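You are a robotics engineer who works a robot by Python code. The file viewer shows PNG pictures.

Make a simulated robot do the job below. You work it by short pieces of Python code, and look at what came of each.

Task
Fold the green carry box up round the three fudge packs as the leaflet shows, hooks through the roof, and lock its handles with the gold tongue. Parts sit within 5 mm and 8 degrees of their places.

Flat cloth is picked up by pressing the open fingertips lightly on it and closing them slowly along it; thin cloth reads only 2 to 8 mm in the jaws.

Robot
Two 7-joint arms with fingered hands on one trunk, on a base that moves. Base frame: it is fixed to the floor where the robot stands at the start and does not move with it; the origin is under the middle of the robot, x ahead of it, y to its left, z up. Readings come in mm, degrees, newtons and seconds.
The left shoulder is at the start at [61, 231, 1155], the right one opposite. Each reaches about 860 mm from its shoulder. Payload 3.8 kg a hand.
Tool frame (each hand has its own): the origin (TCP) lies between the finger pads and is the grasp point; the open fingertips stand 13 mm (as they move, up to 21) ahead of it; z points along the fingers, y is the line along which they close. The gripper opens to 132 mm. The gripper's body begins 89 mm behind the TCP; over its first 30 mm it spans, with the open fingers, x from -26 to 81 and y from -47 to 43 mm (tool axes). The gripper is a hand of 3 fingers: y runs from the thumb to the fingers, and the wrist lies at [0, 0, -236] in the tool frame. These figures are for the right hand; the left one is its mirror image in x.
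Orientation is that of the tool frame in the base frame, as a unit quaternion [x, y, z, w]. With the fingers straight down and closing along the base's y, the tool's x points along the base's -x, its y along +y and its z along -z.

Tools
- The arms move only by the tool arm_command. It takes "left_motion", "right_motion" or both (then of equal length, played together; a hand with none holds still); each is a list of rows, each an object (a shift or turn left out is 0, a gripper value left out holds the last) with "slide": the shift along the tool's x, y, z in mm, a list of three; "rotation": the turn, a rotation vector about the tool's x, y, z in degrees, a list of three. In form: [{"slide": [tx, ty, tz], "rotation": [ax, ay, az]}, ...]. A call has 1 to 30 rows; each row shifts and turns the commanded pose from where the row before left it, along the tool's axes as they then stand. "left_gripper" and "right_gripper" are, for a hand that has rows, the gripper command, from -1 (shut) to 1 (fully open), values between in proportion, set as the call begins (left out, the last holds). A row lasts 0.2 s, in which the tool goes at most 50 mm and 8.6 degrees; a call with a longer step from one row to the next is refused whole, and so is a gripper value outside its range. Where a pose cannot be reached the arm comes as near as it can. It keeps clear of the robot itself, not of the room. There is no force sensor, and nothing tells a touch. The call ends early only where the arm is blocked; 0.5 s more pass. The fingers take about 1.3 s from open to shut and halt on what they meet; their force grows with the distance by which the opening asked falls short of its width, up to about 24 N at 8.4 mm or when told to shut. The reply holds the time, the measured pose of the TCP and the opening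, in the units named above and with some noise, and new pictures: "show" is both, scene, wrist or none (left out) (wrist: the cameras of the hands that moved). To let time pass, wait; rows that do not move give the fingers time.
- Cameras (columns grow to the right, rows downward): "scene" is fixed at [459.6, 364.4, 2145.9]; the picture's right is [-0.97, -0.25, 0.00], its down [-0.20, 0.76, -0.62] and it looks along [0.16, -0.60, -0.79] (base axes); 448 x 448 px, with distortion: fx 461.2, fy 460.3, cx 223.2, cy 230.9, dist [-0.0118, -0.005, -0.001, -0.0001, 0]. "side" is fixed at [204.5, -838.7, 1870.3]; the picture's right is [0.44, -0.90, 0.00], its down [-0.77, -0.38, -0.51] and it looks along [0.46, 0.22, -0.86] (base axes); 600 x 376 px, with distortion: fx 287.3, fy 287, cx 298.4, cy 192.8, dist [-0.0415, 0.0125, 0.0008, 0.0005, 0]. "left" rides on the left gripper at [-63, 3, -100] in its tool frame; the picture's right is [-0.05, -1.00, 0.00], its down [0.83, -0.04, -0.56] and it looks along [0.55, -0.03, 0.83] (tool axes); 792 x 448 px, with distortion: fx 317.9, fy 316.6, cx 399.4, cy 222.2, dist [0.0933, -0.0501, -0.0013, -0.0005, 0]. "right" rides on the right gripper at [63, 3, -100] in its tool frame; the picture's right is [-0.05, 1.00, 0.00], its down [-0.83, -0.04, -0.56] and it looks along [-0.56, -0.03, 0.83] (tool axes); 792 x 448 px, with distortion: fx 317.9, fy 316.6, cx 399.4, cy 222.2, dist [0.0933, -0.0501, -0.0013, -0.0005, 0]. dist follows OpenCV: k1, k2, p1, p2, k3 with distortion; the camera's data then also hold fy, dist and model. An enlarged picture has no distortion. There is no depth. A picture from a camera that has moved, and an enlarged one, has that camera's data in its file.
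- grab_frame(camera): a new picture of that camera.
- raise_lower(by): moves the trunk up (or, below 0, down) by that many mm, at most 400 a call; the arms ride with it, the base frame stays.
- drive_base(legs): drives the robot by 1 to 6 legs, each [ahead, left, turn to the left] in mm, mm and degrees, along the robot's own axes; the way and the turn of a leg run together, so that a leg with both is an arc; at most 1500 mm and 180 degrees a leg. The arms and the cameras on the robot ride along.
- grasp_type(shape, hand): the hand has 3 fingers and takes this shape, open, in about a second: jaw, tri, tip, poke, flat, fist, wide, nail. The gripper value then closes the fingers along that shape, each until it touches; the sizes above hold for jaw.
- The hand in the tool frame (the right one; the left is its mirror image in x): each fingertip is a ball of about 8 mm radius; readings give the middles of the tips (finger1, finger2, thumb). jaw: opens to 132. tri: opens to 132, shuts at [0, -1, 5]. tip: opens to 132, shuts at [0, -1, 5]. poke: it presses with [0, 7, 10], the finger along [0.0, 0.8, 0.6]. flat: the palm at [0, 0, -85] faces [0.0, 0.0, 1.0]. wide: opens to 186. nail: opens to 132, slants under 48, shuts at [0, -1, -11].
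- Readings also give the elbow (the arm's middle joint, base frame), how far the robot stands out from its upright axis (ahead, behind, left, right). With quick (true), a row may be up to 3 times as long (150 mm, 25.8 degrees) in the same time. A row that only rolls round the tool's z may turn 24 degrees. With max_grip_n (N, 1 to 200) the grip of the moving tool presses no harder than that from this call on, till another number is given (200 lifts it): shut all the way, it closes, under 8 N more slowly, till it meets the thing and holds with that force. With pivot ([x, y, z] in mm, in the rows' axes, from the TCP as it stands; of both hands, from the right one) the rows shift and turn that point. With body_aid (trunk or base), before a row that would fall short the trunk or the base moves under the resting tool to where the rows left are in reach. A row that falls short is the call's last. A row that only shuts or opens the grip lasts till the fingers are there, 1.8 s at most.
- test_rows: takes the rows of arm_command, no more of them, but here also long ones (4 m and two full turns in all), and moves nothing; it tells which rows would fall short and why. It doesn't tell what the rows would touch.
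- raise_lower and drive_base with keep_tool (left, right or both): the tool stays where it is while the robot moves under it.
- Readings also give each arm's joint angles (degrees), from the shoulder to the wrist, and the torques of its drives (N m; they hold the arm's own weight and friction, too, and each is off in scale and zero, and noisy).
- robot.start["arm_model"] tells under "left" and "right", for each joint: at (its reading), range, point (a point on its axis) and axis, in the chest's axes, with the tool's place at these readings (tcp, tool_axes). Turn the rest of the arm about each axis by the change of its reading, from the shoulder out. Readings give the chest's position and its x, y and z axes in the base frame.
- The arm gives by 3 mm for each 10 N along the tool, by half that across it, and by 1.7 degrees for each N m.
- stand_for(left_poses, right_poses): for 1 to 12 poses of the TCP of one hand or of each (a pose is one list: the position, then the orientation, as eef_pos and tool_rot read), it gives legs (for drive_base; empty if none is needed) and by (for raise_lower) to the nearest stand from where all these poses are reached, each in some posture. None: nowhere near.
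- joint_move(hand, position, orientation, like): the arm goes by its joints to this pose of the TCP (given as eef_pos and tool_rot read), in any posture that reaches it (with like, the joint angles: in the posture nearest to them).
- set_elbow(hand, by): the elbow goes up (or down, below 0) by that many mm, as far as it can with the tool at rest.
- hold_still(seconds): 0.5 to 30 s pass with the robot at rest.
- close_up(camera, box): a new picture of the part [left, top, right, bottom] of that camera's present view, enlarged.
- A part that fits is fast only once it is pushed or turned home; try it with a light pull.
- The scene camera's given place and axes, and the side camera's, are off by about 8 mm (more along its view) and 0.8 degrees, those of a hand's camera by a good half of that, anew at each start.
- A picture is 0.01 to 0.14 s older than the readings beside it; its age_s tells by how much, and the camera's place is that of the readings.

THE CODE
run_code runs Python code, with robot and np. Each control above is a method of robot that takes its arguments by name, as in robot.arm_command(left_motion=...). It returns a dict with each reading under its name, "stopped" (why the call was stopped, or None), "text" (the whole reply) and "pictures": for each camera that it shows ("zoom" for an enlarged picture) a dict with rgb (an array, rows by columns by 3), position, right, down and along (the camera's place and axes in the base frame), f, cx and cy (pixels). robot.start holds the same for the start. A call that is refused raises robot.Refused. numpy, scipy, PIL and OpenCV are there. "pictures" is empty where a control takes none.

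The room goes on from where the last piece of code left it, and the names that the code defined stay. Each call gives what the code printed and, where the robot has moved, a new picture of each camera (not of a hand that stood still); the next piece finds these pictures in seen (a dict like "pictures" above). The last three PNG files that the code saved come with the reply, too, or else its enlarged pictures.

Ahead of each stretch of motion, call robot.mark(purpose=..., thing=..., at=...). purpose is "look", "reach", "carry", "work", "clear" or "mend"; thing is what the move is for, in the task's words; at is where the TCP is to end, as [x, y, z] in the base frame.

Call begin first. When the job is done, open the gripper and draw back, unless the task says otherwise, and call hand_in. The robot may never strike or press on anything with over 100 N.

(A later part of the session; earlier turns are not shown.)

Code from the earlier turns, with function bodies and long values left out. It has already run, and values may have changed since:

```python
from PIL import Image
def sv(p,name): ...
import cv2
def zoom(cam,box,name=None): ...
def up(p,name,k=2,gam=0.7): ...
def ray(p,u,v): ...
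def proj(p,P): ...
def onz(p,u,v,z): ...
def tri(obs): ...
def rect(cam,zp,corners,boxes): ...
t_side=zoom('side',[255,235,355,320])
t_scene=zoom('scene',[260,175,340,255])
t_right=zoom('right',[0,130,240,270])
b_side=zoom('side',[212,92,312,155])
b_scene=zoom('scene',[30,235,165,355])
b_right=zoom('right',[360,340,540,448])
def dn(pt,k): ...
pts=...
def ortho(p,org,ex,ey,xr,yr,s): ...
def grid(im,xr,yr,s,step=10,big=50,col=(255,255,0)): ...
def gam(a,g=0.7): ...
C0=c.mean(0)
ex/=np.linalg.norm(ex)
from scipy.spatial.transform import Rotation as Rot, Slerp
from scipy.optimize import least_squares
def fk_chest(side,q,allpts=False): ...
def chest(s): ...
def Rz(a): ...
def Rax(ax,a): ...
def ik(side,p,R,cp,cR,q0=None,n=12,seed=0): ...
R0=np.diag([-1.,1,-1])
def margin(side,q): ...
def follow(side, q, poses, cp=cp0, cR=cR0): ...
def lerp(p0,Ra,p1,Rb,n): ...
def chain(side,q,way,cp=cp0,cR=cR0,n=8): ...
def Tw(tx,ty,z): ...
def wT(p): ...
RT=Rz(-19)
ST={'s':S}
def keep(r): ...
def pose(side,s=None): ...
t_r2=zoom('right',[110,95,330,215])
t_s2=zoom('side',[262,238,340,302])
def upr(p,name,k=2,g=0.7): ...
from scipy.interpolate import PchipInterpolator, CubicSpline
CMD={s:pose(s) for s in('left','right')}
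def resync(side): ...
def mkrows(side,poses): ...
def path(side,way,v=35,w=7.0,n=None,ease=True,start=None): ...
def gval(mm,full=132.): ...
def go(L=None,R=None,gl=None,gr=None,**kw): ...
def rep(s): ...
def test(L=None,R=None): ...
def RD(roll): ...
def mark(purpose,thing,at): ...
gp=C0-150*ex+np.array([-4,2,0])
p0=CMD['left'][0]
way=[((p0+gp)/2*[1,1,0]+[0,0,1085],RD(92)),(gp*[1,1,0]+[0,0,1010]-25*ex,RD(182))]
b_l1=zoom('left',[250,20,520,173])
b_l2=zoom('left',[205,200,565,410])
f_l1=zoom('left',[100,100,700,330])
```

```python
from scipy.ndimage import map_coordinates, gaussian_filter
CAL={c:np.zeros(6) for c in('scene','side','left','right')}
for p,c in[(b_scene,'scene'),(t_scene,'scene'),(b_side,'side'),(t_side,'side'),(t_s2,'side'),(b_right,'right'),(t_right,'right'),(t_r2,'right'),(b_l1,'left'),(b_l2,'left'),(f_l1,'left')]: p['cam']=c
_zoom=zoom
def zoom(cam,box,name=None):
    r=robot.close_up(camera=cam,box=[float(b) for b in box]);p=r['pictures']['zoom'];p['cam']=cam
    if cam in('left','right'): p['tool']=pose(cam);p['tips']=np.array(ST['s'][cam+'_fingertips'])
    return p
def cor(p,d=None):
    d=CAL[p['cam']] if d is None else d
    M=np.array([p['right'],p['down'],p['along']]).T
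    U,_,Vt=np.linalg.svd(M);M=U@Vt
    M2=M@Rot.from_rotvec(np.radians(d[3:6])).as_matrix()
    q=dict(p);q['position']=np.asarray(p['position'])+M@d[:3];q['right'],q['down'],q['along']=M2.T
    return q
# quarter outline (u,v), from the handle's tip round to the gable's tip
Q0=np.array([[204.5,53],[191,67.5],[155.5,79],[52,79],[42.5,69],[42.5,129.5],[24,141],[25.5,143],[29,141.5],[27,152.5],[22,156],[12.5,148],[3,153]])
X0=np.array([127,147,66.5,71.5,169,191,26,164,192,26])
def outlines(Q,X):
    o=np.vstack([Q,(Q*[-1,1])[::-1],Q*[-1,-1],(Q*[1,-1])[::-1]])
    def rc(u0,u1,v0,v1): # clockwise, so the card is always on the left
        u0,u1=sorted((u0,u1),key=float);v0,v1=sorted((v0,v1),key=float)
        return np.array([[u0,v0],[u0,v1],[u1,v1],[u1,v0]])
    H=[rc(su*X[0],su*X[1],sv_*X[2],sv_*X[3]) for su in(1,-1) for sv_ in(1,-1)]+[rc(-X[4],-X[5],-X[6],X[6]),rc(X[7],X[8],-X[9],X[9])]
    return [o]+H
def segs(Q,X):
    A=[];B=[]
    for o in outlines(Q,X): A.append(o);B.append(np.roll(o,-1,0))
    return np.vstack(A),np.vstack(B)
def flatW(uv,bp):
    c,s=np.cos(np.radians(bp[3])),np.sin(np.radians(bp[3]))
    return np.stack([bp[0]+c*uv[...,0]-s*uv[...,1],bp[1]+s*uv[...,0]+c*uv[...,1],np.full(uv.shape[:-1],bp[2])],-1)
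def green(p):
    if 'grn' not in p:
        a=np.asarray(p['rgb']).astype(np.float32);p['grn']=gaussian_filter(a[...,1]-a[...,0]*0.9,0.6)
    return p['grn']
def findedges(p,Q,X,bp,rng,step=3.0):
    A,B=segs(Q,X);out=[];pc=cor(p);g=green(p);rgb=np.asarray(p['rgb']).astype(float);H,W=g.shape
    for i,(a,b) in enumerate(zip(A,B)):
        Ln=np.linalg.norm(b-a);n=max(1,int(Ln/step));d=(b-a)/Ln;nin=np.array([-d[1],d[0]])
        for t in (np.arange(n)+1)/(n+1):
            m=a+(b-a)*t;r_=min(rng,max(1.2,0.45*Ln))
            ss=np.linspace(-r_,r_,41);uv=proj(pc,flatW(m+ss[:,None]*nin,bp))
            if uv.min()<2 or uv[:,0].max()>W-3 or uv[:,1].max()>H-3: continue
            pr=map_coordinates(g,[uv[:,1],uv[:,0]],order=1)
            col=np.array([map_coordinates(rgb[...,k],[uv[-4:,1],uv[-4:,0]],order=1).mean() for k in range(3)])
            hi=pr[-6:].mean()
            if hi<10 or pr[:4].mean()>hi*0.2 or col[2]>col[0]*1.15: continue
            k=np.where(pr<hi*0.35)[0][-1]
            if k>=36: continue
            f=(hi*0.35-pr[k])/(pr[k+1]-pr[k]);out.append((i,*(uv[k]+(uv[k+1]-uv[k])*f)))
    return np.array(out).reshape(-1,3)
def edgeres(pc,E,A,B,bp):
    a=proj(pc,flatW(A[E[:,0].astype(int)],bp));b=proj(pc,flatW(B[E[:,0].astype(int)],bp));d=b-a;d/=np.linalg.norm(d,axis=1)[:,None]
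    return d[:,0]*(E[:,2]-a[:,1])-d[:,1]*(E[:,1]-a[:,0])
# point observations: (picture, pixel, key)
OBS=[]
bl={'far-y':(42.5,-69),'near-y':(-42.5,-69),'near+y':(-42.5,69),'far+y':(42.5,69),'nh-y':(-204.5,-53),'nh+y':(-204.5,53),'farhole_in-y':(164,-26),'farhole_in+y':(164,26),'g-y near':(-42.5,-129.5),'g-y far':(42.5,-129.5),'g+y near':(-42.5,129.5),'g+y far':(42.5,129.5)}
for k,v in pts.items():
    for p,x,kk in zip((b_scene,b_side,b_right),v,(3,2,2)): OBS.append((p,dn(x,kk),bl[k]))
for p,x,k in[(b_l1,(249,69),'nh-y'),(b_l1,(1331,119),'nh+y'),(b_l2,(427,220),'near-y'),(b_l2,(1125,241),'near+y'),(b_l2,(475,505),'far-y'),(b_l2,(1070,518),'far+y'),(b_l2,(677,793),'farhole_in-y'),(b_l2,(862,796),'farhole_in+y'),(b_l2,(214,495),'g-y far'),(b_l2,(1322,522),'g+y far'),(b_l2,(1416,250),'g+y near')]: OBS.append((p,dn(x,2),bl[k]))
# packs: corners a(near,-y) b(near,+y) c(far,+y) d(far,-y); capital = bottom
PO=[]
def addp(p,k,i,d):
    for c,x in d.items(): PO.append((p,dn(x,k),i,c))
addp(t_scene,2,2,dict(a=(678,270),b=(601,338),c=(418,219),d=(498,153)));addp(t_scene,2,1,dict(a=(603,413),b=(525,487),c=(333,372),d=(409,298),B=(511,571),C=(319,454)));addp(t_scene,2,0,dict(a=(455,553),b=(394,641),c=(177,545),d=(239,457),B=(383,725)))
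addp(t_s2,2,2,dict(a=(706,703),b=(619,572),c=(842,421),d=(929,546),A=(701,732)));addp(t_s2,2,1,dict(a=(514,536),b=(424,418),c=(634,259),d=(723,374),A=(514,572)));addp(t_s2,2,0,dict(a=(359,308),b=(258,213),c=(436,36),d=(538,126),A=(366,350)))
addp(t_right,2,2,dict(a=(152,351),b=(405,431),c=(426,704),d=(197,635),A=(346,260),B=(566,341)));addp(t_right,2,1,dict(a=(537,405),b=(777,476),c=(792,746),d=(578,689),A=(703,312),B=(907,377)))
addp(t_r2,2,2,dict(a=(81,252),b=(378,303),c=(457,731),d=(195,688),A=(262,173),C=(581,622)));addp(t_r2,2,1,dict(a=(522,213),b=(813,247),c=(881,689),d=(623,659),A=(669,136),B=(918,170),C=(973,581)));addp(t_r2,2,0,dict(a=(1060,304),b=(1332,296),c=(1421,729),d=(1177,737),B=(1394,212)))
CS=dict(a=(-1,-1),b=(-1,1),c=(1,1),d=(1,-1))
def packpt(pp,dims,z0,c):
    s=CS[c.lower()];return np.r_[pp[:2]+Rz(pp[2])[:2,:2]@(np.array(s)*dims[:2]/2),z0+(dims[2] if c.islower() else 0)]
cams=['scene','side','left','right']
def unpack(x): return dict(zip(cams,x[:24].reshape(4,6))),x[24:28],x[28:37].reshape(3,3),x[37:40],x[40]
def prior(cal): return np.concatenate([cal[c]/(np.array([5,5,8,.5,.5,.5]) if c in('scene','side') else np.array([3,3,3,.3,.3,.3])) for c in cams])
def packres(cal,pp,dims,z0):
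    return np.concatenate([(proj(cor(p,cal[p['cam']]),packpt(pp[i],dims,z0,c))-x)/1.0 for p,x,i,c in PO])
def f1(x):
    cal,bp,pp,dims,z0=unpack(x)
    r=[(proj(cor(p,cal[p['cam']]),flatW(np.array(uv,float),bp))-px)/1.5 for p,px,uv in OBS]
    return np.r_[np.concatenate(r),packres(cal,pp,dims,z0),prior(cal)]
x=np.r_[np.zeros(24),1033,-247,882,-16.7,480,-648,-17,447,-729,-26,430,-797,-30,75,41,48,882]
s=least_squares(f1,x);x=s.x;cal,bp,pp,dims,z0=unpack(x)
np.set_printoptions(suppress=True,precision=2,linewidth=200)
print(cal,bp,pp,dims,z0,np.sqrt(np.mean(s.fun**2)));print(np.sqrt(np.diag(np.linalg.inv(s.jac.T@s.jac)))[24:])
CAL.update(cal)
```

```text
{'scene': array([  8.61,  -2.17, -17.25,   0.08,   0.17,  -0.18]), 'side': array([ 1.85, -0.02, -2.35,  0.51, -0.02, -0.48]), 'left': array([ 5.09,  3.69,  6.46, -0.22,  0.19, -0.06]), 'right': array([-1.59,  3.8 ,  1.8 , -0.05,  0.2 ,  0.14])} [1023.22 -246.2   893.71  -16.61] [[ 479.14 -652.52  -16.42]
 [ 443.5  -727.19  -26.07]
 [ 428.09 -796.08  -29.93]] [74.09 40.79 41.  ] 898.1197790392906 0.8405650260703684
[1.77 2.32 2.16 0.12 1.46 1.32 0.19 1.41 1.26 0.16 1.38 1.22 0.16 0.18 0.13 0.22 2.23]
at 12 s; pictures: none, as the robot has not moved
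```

```python
def ballsil(pc,c,r,n=48):
    d=c-pc['position'];L_=np.linalg.norm(d);d=d/L_;a=np.cross(d,pc['right']);a/=np.linalg.norm(a);b=np.cross(d,a)
    t=np.linspace(0,2*np.pi,n);rr=r*np.sqrt(1-(r/L_)**2)
    return proj(pc,c-d*r*r/L_+rr*(np.cos(t)[:,None]*a+np.sin(t)[:,None]*b))
def canvas(p,k=2,g=0.6): return np.ascontiguousarray(cv2.resize(gam(np.asarray(p['rgb']),g),None,fx=k,fy=k,interpolation=cv2.INTER_CUBIC))
def pl(im,uv,k,col,closed=False,th=1):
    uv=np.clip(((np.asarray(uv)+0.5)*k-0.5),-20000,20000)
    cv2.polylines(im,[np.round(uv*8).astype(np.int32)],closed,col,th,cv2.LINE_AA,3)
def tipsW(side,s=None):
    s=s or ST['s'];p,R=pose(side,s);return p+np.array(s[side+'_fingertips'])@R.T
fl_a=zoom('left',[150,125,310,250]);fl_b=zoom('left',[490,170,650,260]);fs_l=zoom('side',[195,85,275,140])
ims=[]
for p,nm in((fl_a,'a.png'),(fl_b,'b.png'),(fs_l,'c.png')):
    im=canvas(p)
    for c in tipsW('left'):
        pl(im,ballsil(cor(p,np.zeros(6)),c,8),2,(255,255,0));pl(im,ballsil(cor(p),c,8),2,(255,0,255))
    Image.fromarray(im).save(nm)
```

```text
at 12 s; pictures: a.png, b.png, c.png
```

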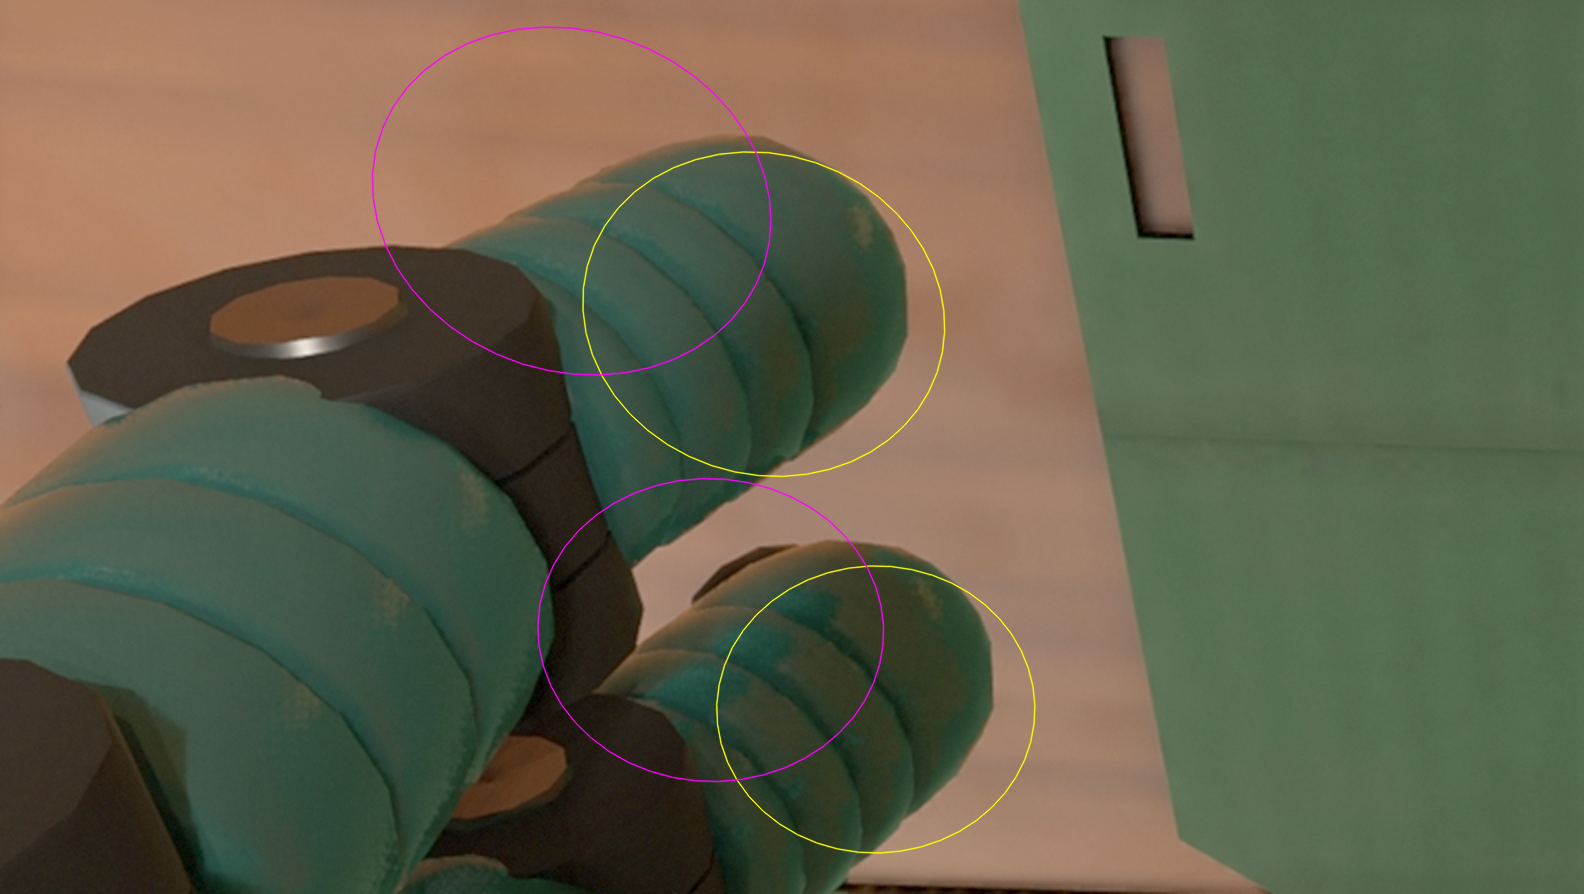

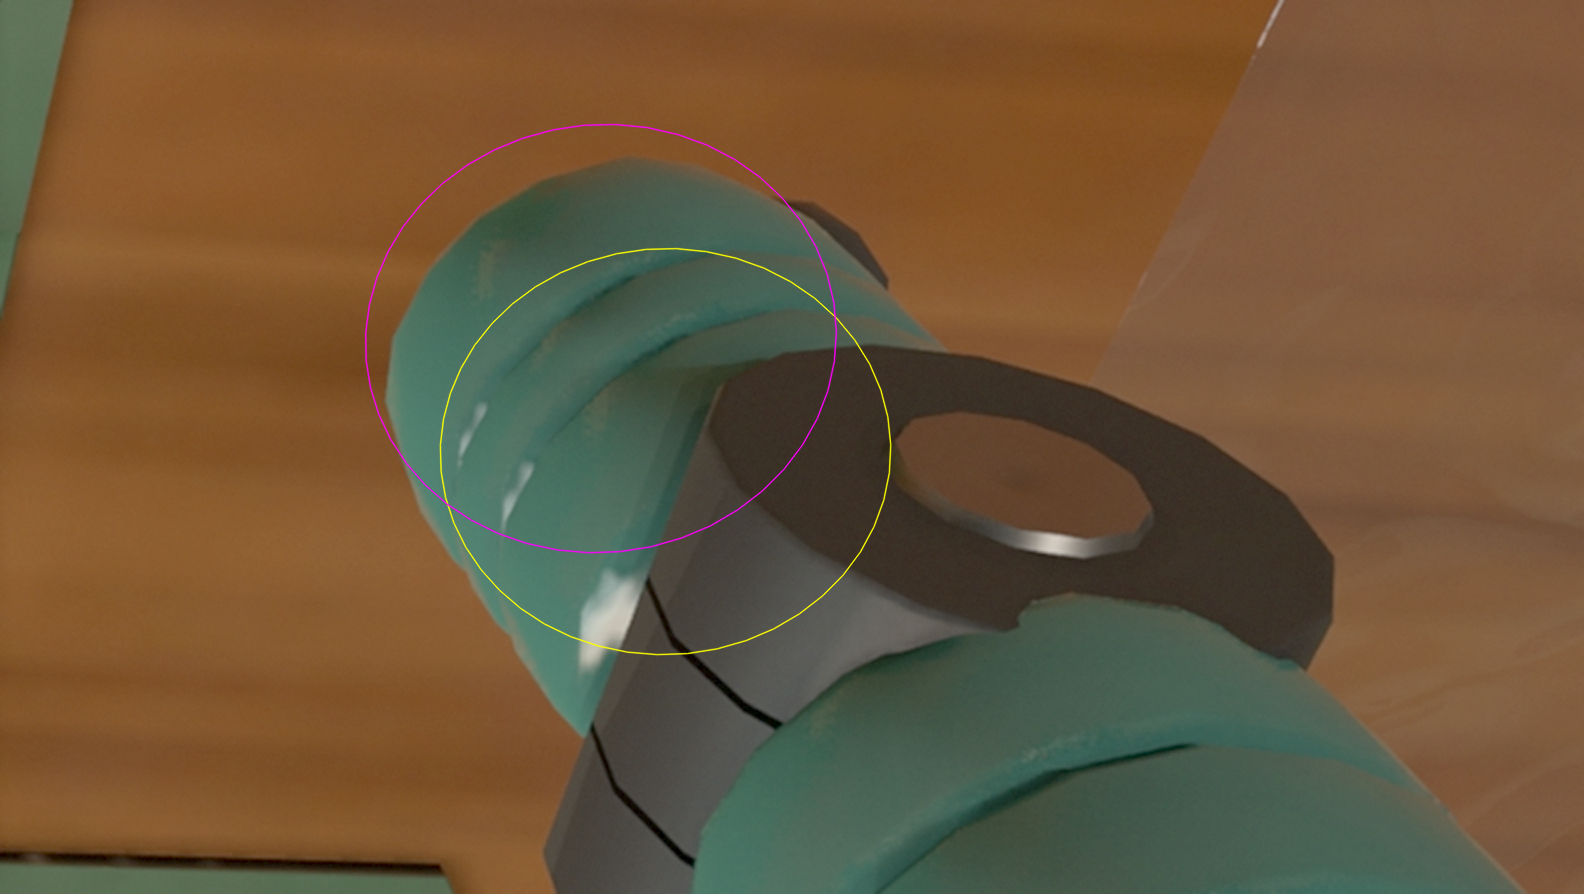

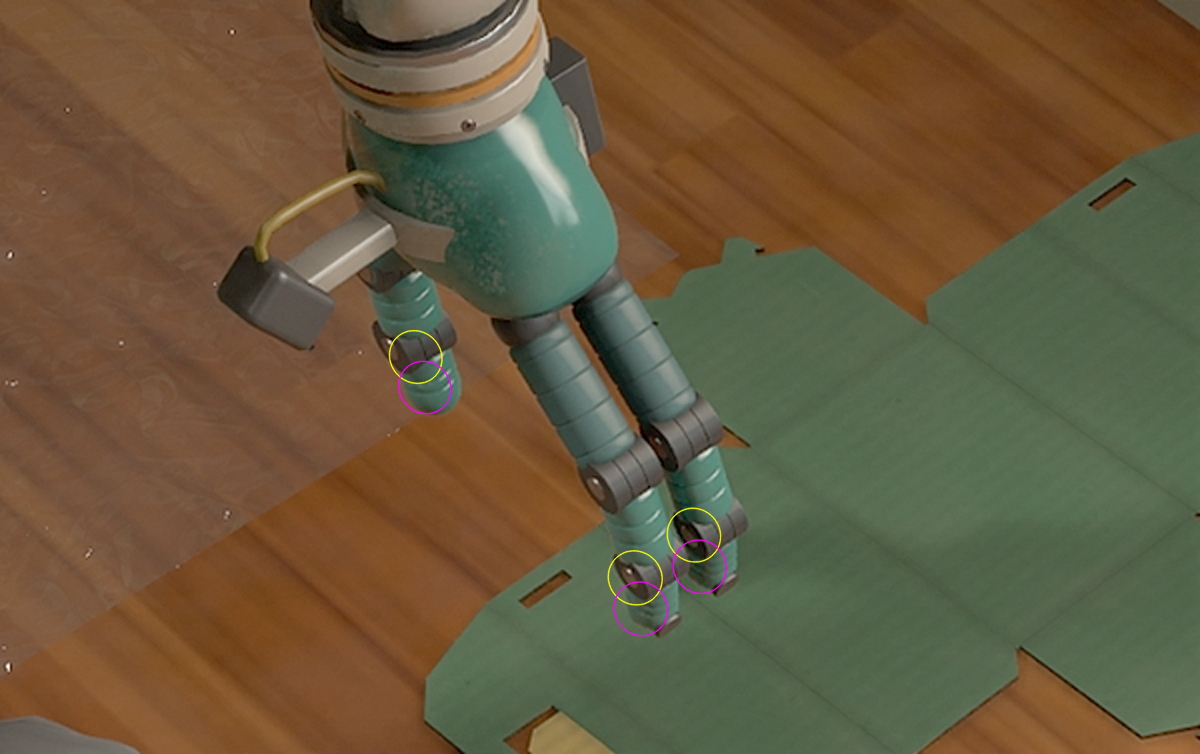

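```python
fr_a=zoom('right',[125,170,285,260]);fr_b=zoom('right',[510,125,700,250]);fs_r=zoom('side',[195,185,275,240]);fc_r=zoom('scene',[275,180,345,250]);fc_l=zoom('scene',[80,270,150,340])
def tipim(p,side,z=None):
    im=canvas(p)
    for c in tipsW(side):
        pl(im,ballsil(cor(p,np.zeros(6)),c,8),2,(255,255,0));pl(im,ballsil(cor(p),c,8),2,(255,0,255))
    return im
Image.fromarray(np.vstack([tipim(fr_a,'right'),tipim(fr_b,'right')])).save('a.png')
Image.fromarray(tipim(fs_r,'right')).save('b.png')
Image.fromarray(np.hstack([tipim(fc_r,'right'),tipim(fc_l,'left')])).save('c.png')
print(ST['s']['right_fingertips'])
for p,sd in((fr_a,'right'),(fr_b,'right'),(fs_r,'right'),(fc_r,'right'),(fc_l,'left')): print((proj(cor(p,np.zeros(6)),tipsW(sd))*2+.5).round(0).tolist())
```

```text
[[11.4, 74.3, 5.0], [-11.9, 73.1, 4.6], [0.9, -74.8, 3.3]]
[[4774.0, -3.0], [4565.0, 544.0], [757.0, 454.0]]
[[865.0, 318.0], [714.0, 713.0], [-2033.0, 648.0]]
[[98.0, 166.0], [191.0, 93.0], [639.0, 573.0]]
[[401.0, 666.0], [300.0, 617.0], [626.0, 180.0]]
[[887.0, 232.0], [802.0, 186.0], [493.0, 615.0]]
at 12 s; pictures: a.png, b.png, c.png
```

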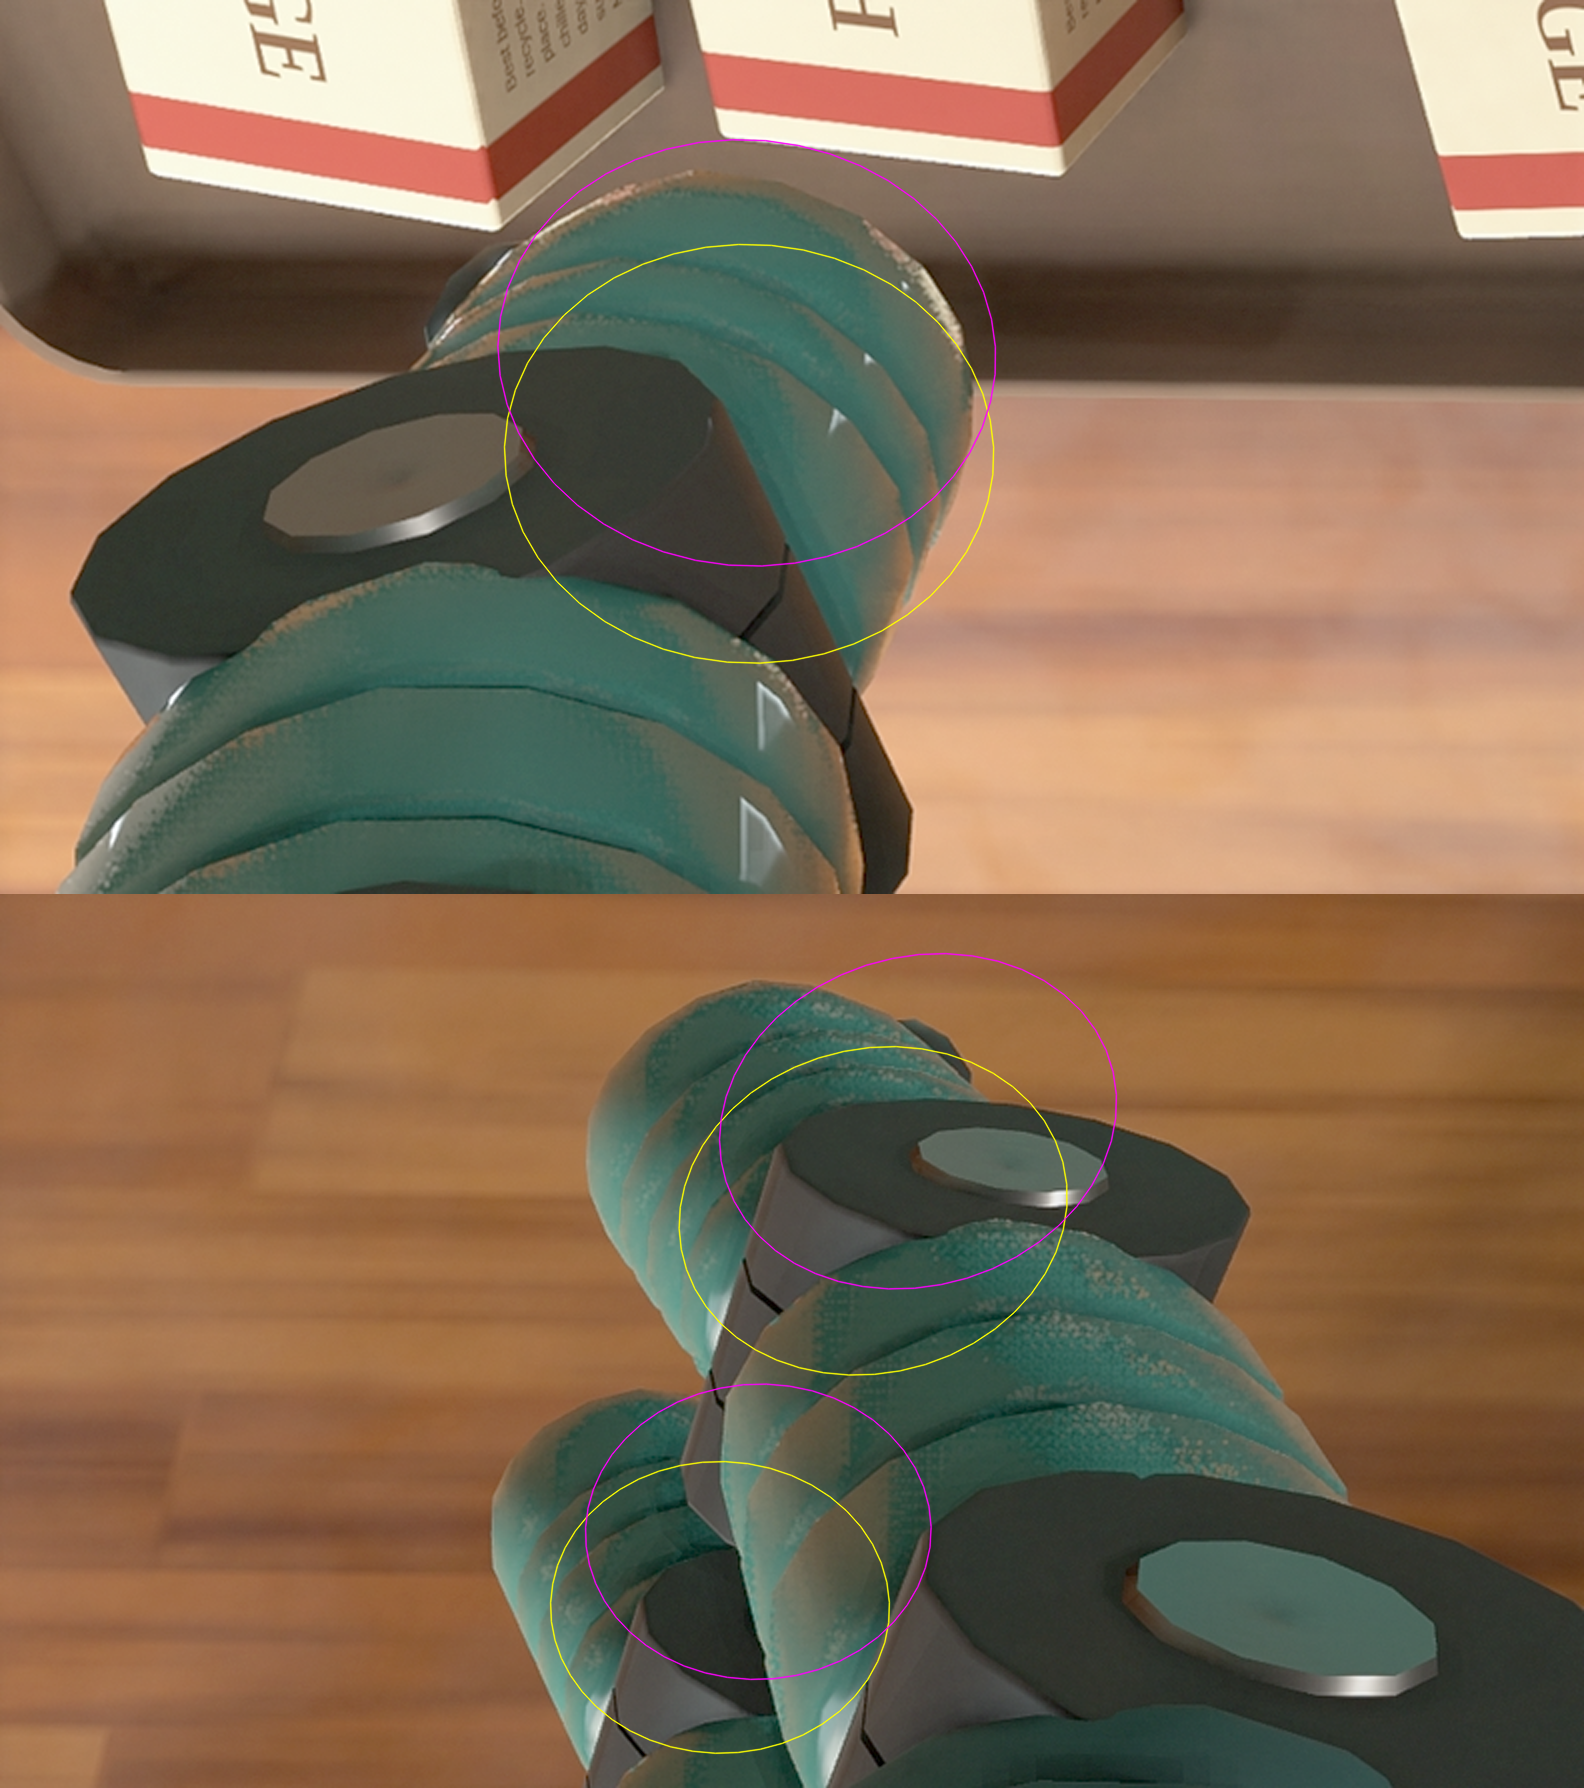

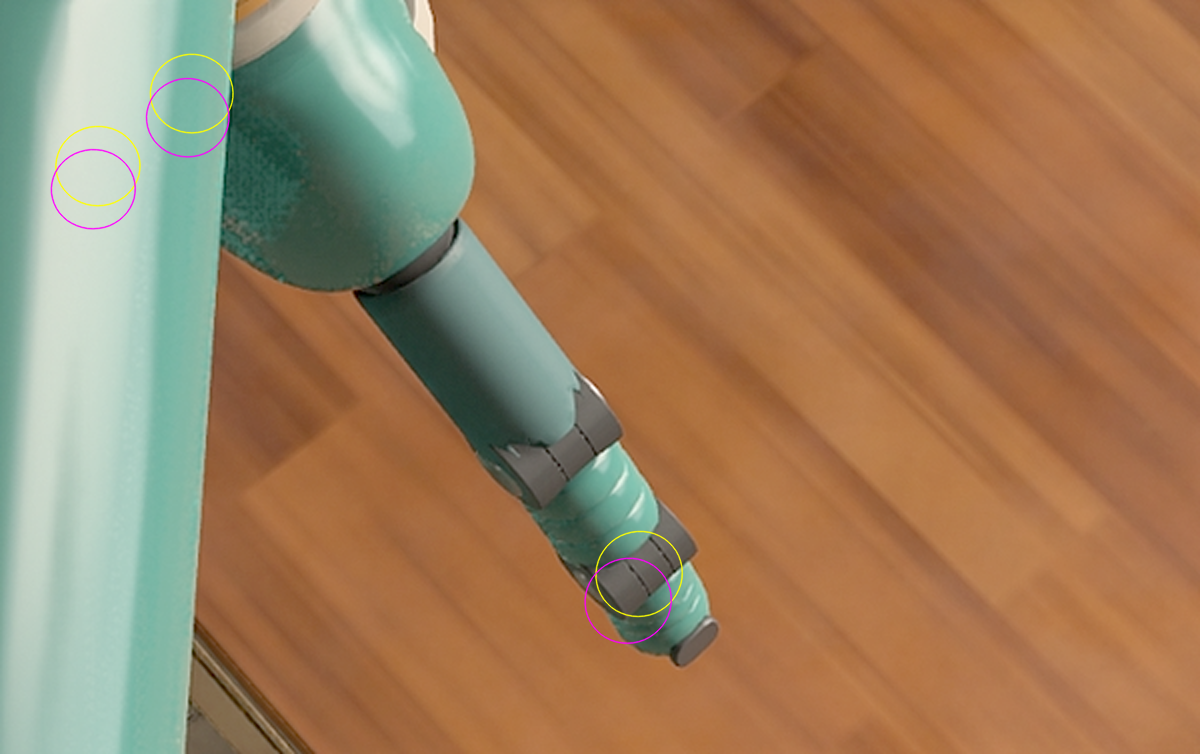

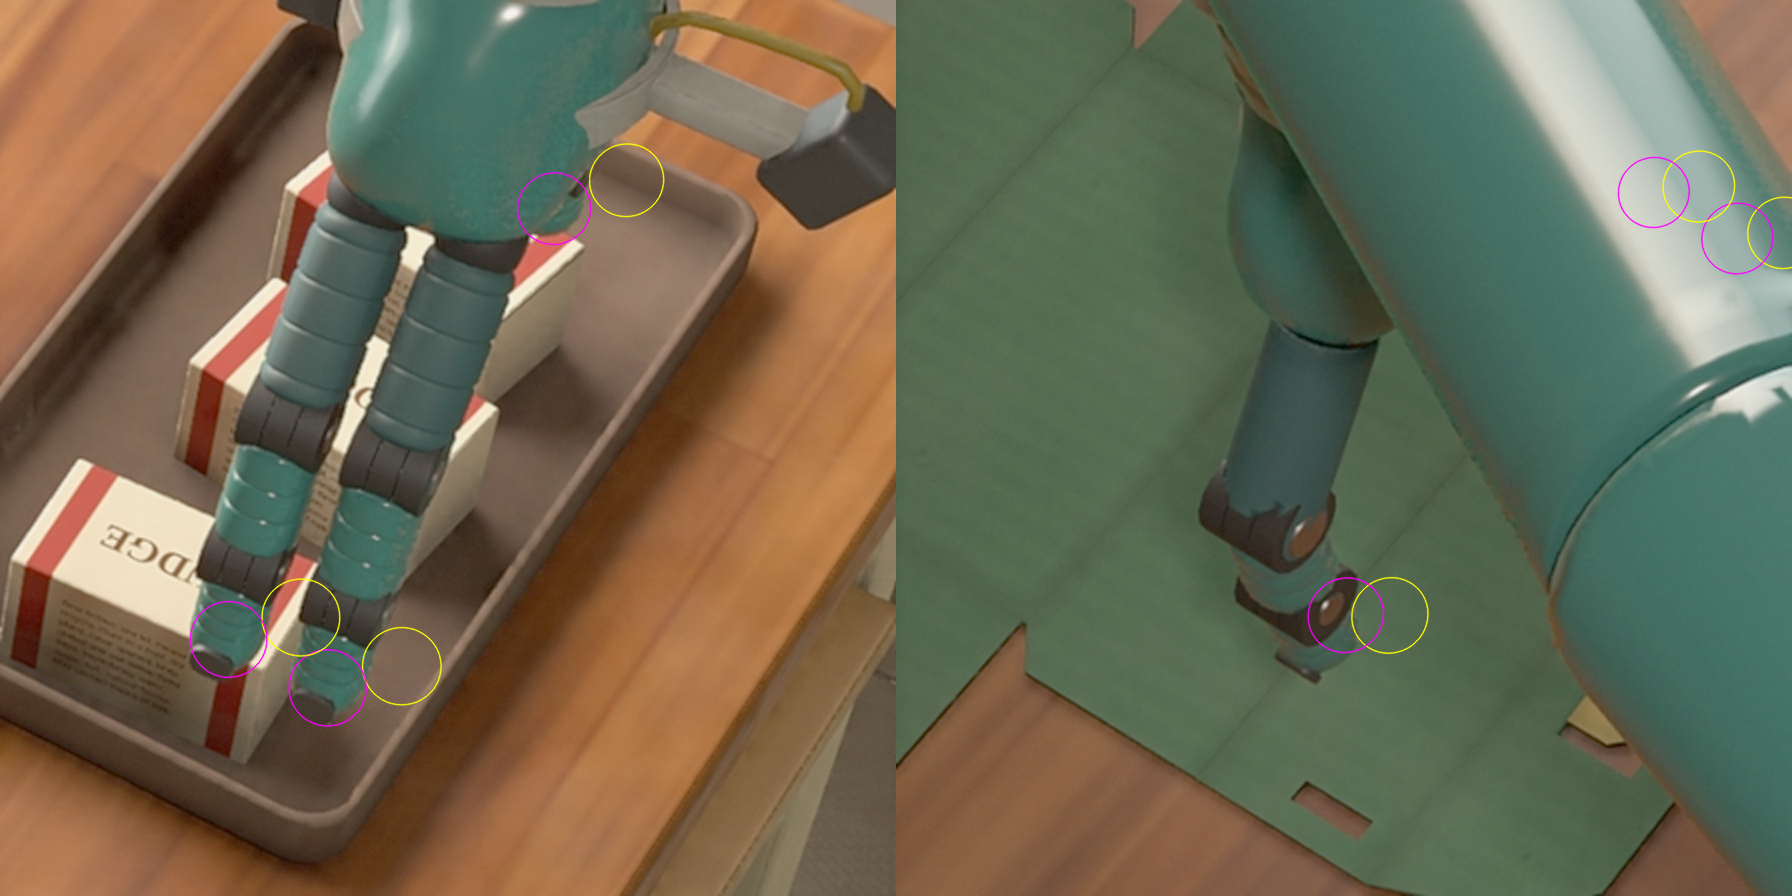

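```python
TIPO=[]
def addtip(p,side,i,px=None,shift=None,k=2,sig=0.7):
    c=tipsW(side)[i]
    if px is None: px=proj(cor(p,np.zeros(6)),c)+np.array(shift)/k
    else: px=np.array(dn(px,k))
    TIPO.append((p,px,c,sig*p['f']/((c-p['position'])@p['along'])))
addtip(fl_a,'left',0,shift=(-38,-17));addtip(fl_a,'left',1,shift=(-42,-25));addtip(fl_b,'left',2,shift=(-54,-90))
addtip(fr_a,'right',2,shift=(-21,-74));addtip(fr_b,'right',0,shift=(-92,-65));addtip(fr_b,'right',1,shift=(-59,-72))
for i,px in((2,(433,388)),(0,(651,606)),(1,(709,565))): addtip(fs_l,'left',i,px,sig=1.5)
addtip(fs_r,'right',2,(669,614),sig=1.5);addtip(fc_r,'right',0,(333,680),sig=1.5);addtip(fc_r,'right',1,(230,633),sig=1.5);addtip(fc_l,'left',2,(418,634),sig=1.5)
def tipres(cal): return np.concatenate([(proj(cor(p,cal[p['cam']]),c)-px)/s for p,px,c,s in TIPO])
def f2(x):
    cal,bp,pp,dims,z0=unpack(x)
    r=[(proj(cor(p,cal[p['cam']]),flatW(np.array(uv,float)*x[41],bp))-px)/2.0 for p,px,uv in OBS]
    return np.r_[np.concatenate(r),packres(cal,pp,dims,z0)/1.5,tipres(cal),prior(cal)]
s=least_squares(f2,np.r_[x[:41],1]);x=s.x;cal,bp,pp,dims,z0=unpack(x)
print(cal,bp,pp,dims,z0,x[41],np.sqrt(np.mean(s.fun**2)));print(np.sqrt(np.diag(np.linalg.inv(s.jac.T@s.jac)))[24:]);print(tipres(cal).reshape(-1,2))
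CAL.update(cal)
Q=Q0*x[41];X=X0*x[41]
pics=[b_scene,b_side,b_right,b_l1,b_l2,f_l1]
for rng in(3,2,1.5):
    Es=[findedges(p,Q,X,bp,rng) for p in pics]
    def f3(y):
        cal,bp,pp,dims,z0=unpack(y);A,B=segs(y[41:67].reshape(-1,2),y[67:77])
        r=[edgeres(cor(p,cal[p['cam']]),E,A,B,bp)/2.0 for p,E in zip(pics,Es)]
        return np.r_[np.concatenate(r),packres(cal,pp,dims,z0)/1.5,tipres(cal),prior(cal),(y[41:67]-Q.ravel())/10]
    s=least_squares(f3,np.r_[x[:41],Q.ravel(),X],loss='soft_l1');x=s.x;cal,bp,pp,dims,z0=unpack(x);Q=x[41:67].reshape(-1,2);X=x[67:77];CAL.update(cal)
    print([len(E) for E in Es],np.sqrt(np.mean(s.fun**2)))
print(cal,bp,pp,dims,z0);print(Q.tolist(),X);print(np.sqrt(np.diag(np.linalg.inv(s.jac.T@s.jac)))[24:41]);print(tipres(cal).reshape(-1,2))
```

```text
{'scene': array([ 3.86,  3.57, -5.99,  0.33,  0.47, -0.31]), 'side': array([-1.46, -5.78, -2.31,  0.28, -0.07, -0.64]), 'left': array([ 1.63,  1.51, -0.74, -0.15,  0.4 ,  0.03]), 'right': array([ 1.14,  3.7 , -1.81, -0.14,  0.02, -0.05])} [1013.6  -245.85  901.41  -16.55] [[ 477.38 -649.66  -16.34]
 [ 441.97 -724.15  -26.01]
 [ 426.75 -792.94  -29.84]] [73.69 40.63 40.64] 904.7630865282345 0.9850408346011609 0.7601436314999478
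[0.77 0.5  0.85 0.11 0.54 0.43 0.25 0.54 0.51 0.19 0.55 0.59 0.19 0.22 0.17 0.3  1.24 0.  ]
[[-0.58 -1.26]
 [-0.05 -0.59]
 [-1.28  2.47]
 [ 1.   -1.62]
 [ 3.24 -0.52]
 [ 1.46  0.06]
 [ 1.57 -0.41]
 [ 1.13  0.62]
 [ 1.34  0.4 ]
 [-2.67 -0.19]
 [-0.78  1.14]
 [-0.35  0.89]
 [ 0.75 -1.56]]
[596, 599, 597, 169, 387, 382] 0.29537442782928053
[590, 592, 593, 170, 390, 402] 0.281174811575456
[596, 595, 592, 170, 392, 403] 0.2756672254627335
{'scene': array([ 7.75,  2.4 , -4.39,  0.28,  0.36, -0.37]), 'side': array([ 7.48, -4.35, -1.39,  0.27, -0.49, -0.46]), 'left': array([ 2.18,  0.86,  0.47, -0.18,  0.14, -0.11]), 'right': array([-0.53,  4.19, -1.68, -0.04,  0.12,  0.06])} [1012.38 -246.38  900.68  -16.63] [[ 477.14 -651.02  -16.36]
 [ 441.62 -725.62  -25.93]
 [ 426.36 -794.36  -29.82]] [73.76 40.77 40.6 ] 903.1071875711067
[[200.14552515263787, 52.13419343116017], [188.05995388032798, 66.14500179404227], [152.96853814566893, 78.06316285806678], [51.1018233037853, 77.96073514794212], [40.98787825399239, 66.24339312945713], [40.91860272905547, 127.49905209908015], [23.099198695422597, 138.87622925312826], [24.771088115320836, 139.92478271431648], [28.446094937561618, 138.06102350822474], [26.1606419913712, 150.64928795580812], [21.62355736920956, 153.8845329813391], [11.967975015002791, 145.6199613340749], [2.0094876567394135, 151.12297268046365]] [124.55 144.57  65.33  71.15 166.07 188.24  26.19 160.59 188.81  26.38]
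[0.74 0.54 0.79 0.06 0.74 0.53 0.27 0.75 0.57 0.22 0.76 0.64 0.23 0.24 0.2  0.38 1.16]
[[-1.3  -0.86]
 [-0.68  0.03]
 [-0.3   3.45]
 [ 2.82 -1.82]
 [ 5.19 -1.11]
 [ 3.47 -0.51]
 [ 1.1  -0.61]
 [ 0.48  0.12]
 [ 0.67 -0.15]
 [-4.74 -0.99]
 [-1.59  1.34]
 [-1.16  1.06]
 [-0.51 -1.61]]
at 12 s; pictures: none, as the robot has not moved
```

```python
BP=bp.copy()
def Bw(u,v,z=0,b=None):
    b=BP if b is None else b
    return flatW(np.array([u,v],float),b)+[0,0,z]
gp=Bw(-138,0)
RG=Rz(BP[3])@Rz(180)@R0
mark('reach','green carry box',gp+[0,0,12])
r=go(L=path('left',[(gp+[0,0,22],RG)],v=25))
b_l3=zoom('left',[0,0,792,448]);b_l4=zoom('left',[200,150,600,448])
def fitflat(pics,bp0,rngs=(5,2,1.5),fixz=False):
    bp_=np.array(bp0,float);A,B=segs(Q,X)
    for rng in rngs:
        Es=[findedges(p,Q,X,bp_,rng) for p in pics]
        f=lambda y:np.r_[np.concatenate([edgeres(cor(p),E,A,B,y) for p,E in zip(pics,Es)]),(y[2]-bp0[2])*(1000 if fixz else 0)]
        s=least_squares(f,bp_,loss='soft_l1');bp_=s.x
    print('fit',bp_,'T',wT(bp_[:3]),'n',[len(E) for E in Es],'rms',np.sqrt(np.mean(s.fun**2)).round(2))
    return bp_
fitflat([b_l3,b_l4],BP)
def drawflat(p,b,name,k=2):
    im=canvas(p,k)
    for o in outlines(Q,X): pl(im,proj(cor(p),flatW(o,b)),k,(255,255,0),True)
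    if p['cam'] in('left','right'):
        for c in tipsW(p['cam']): pl(im,ballsil(cor(p),c,8),k,(255,0,255))
    Image.fromarray(im).save(name)
drawflat(b_l3,BP,'a.png')
```

```text
left t 13.5 T [366.5 165.3 923.2] err [ 0.6 -1.   0.5] roterr [ 0.2  0.  -0.4] w 101.6 tips [[-12.0, 60.3, 5.3], [11.8, 59.8, 5.3], [0.7, -61.1, 4.7]]
   q [125.4, 21.8, -125.0, 34.7, -39.3, 77.7, 115.5] tau [17.53, 8.08, 2.21, -5.16, 0.04, -0.08, -0.05] chest [254.4, -107.8, 1124.4]
fit [1011.2  -245.7   902.01  -16.54] T [502.49 172.28 902.01] n [331, 163] rms 0.34
at 13 s; pictures: scene, left, side, a.png
```

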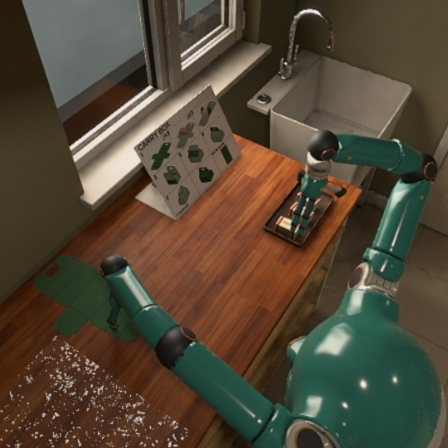

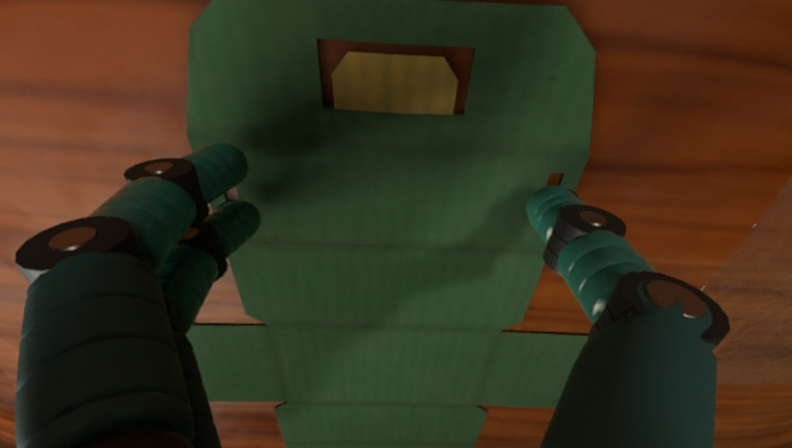

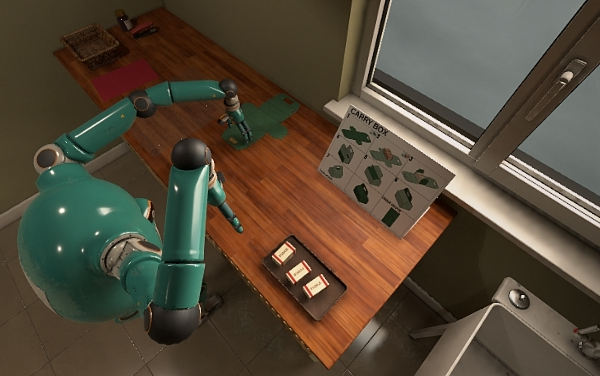

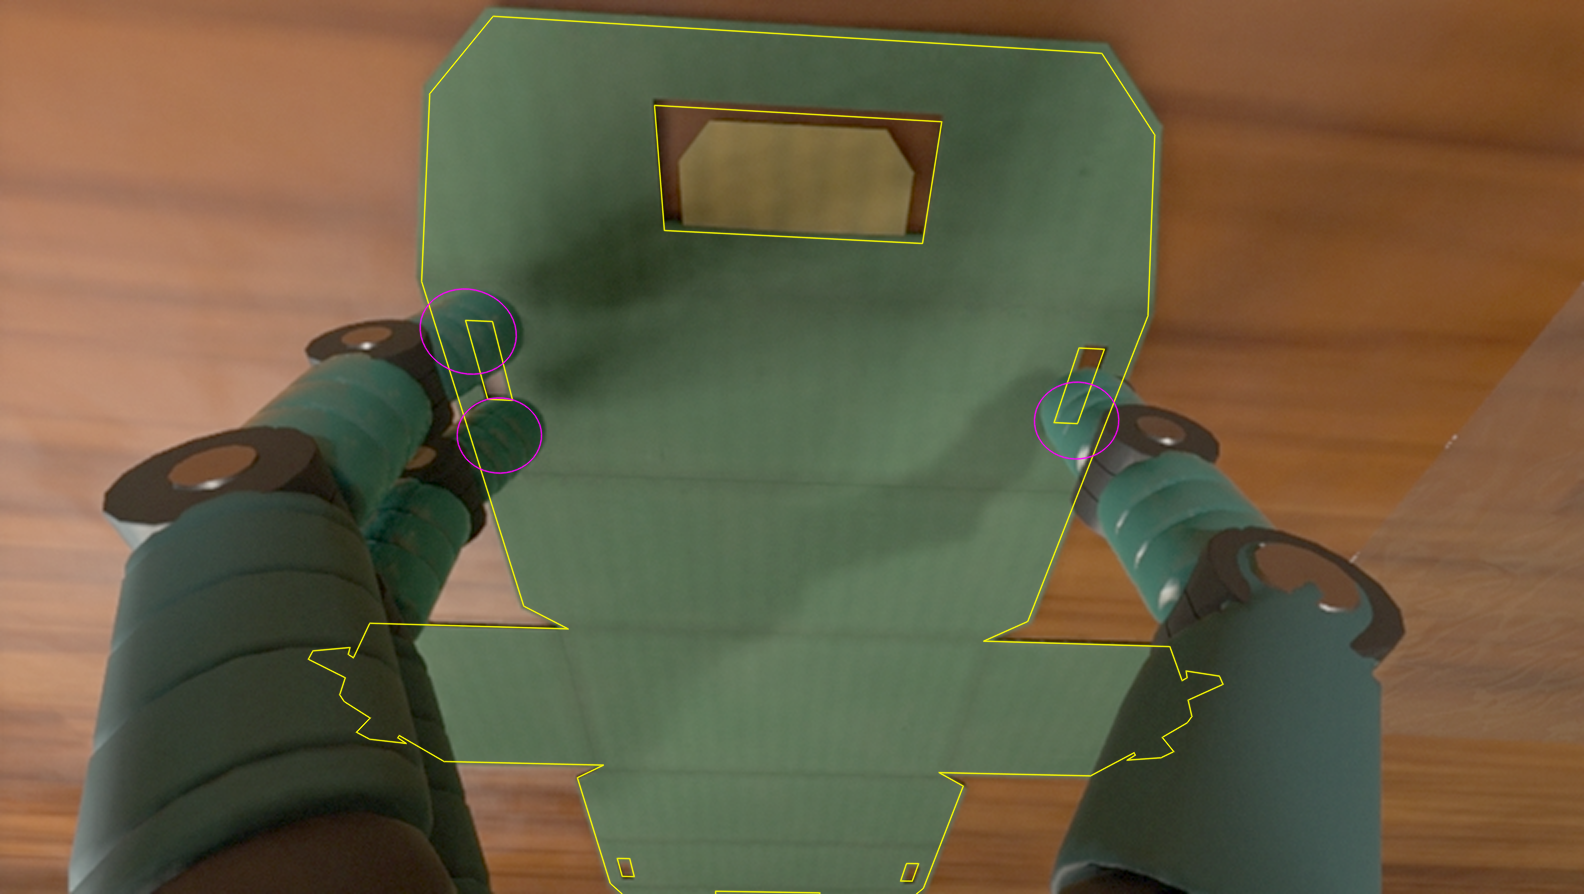

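```python
mark('work','green carry box',gp*[1,1,0]+[0,0,913.5])
r=go(L=path('left',[(gp*[1,1,0]+[0,0,913.5],RG)],n=3))
b_l5=zoom('left',[0,0,792,448]);b_l6=zoom('left',[200,150,600,448])
fitflat([b_l5,b_l6],BP)
```

```text
left t 14.5 T [367.5 167.1 916.2] err [1.6 0.7 2.7] roterr [ 0.  -0.1 -0.4] w 101.3 tips [[-12.0, 60.3, 5.3], [11.8, 59.8, 5.3], [0.7, -61.1, 4.7]]
   q [124.7, 21.7, -124.9, 34.7, -39.5, 76.9, 115.4] tau [15.8, 7.27, 1.81, -4.05, 0.09, -0.22, 0.0] chest [254.1, -107.6, 1124.4]
fit [1010.82 -248.41  900.2   -16.64] T [503.01 169.6  900.2 ] n [261, 140] rms 0.34
at 15 s; pictures: scene, left, side, 065_zoom.png, 066_zoom.png
```

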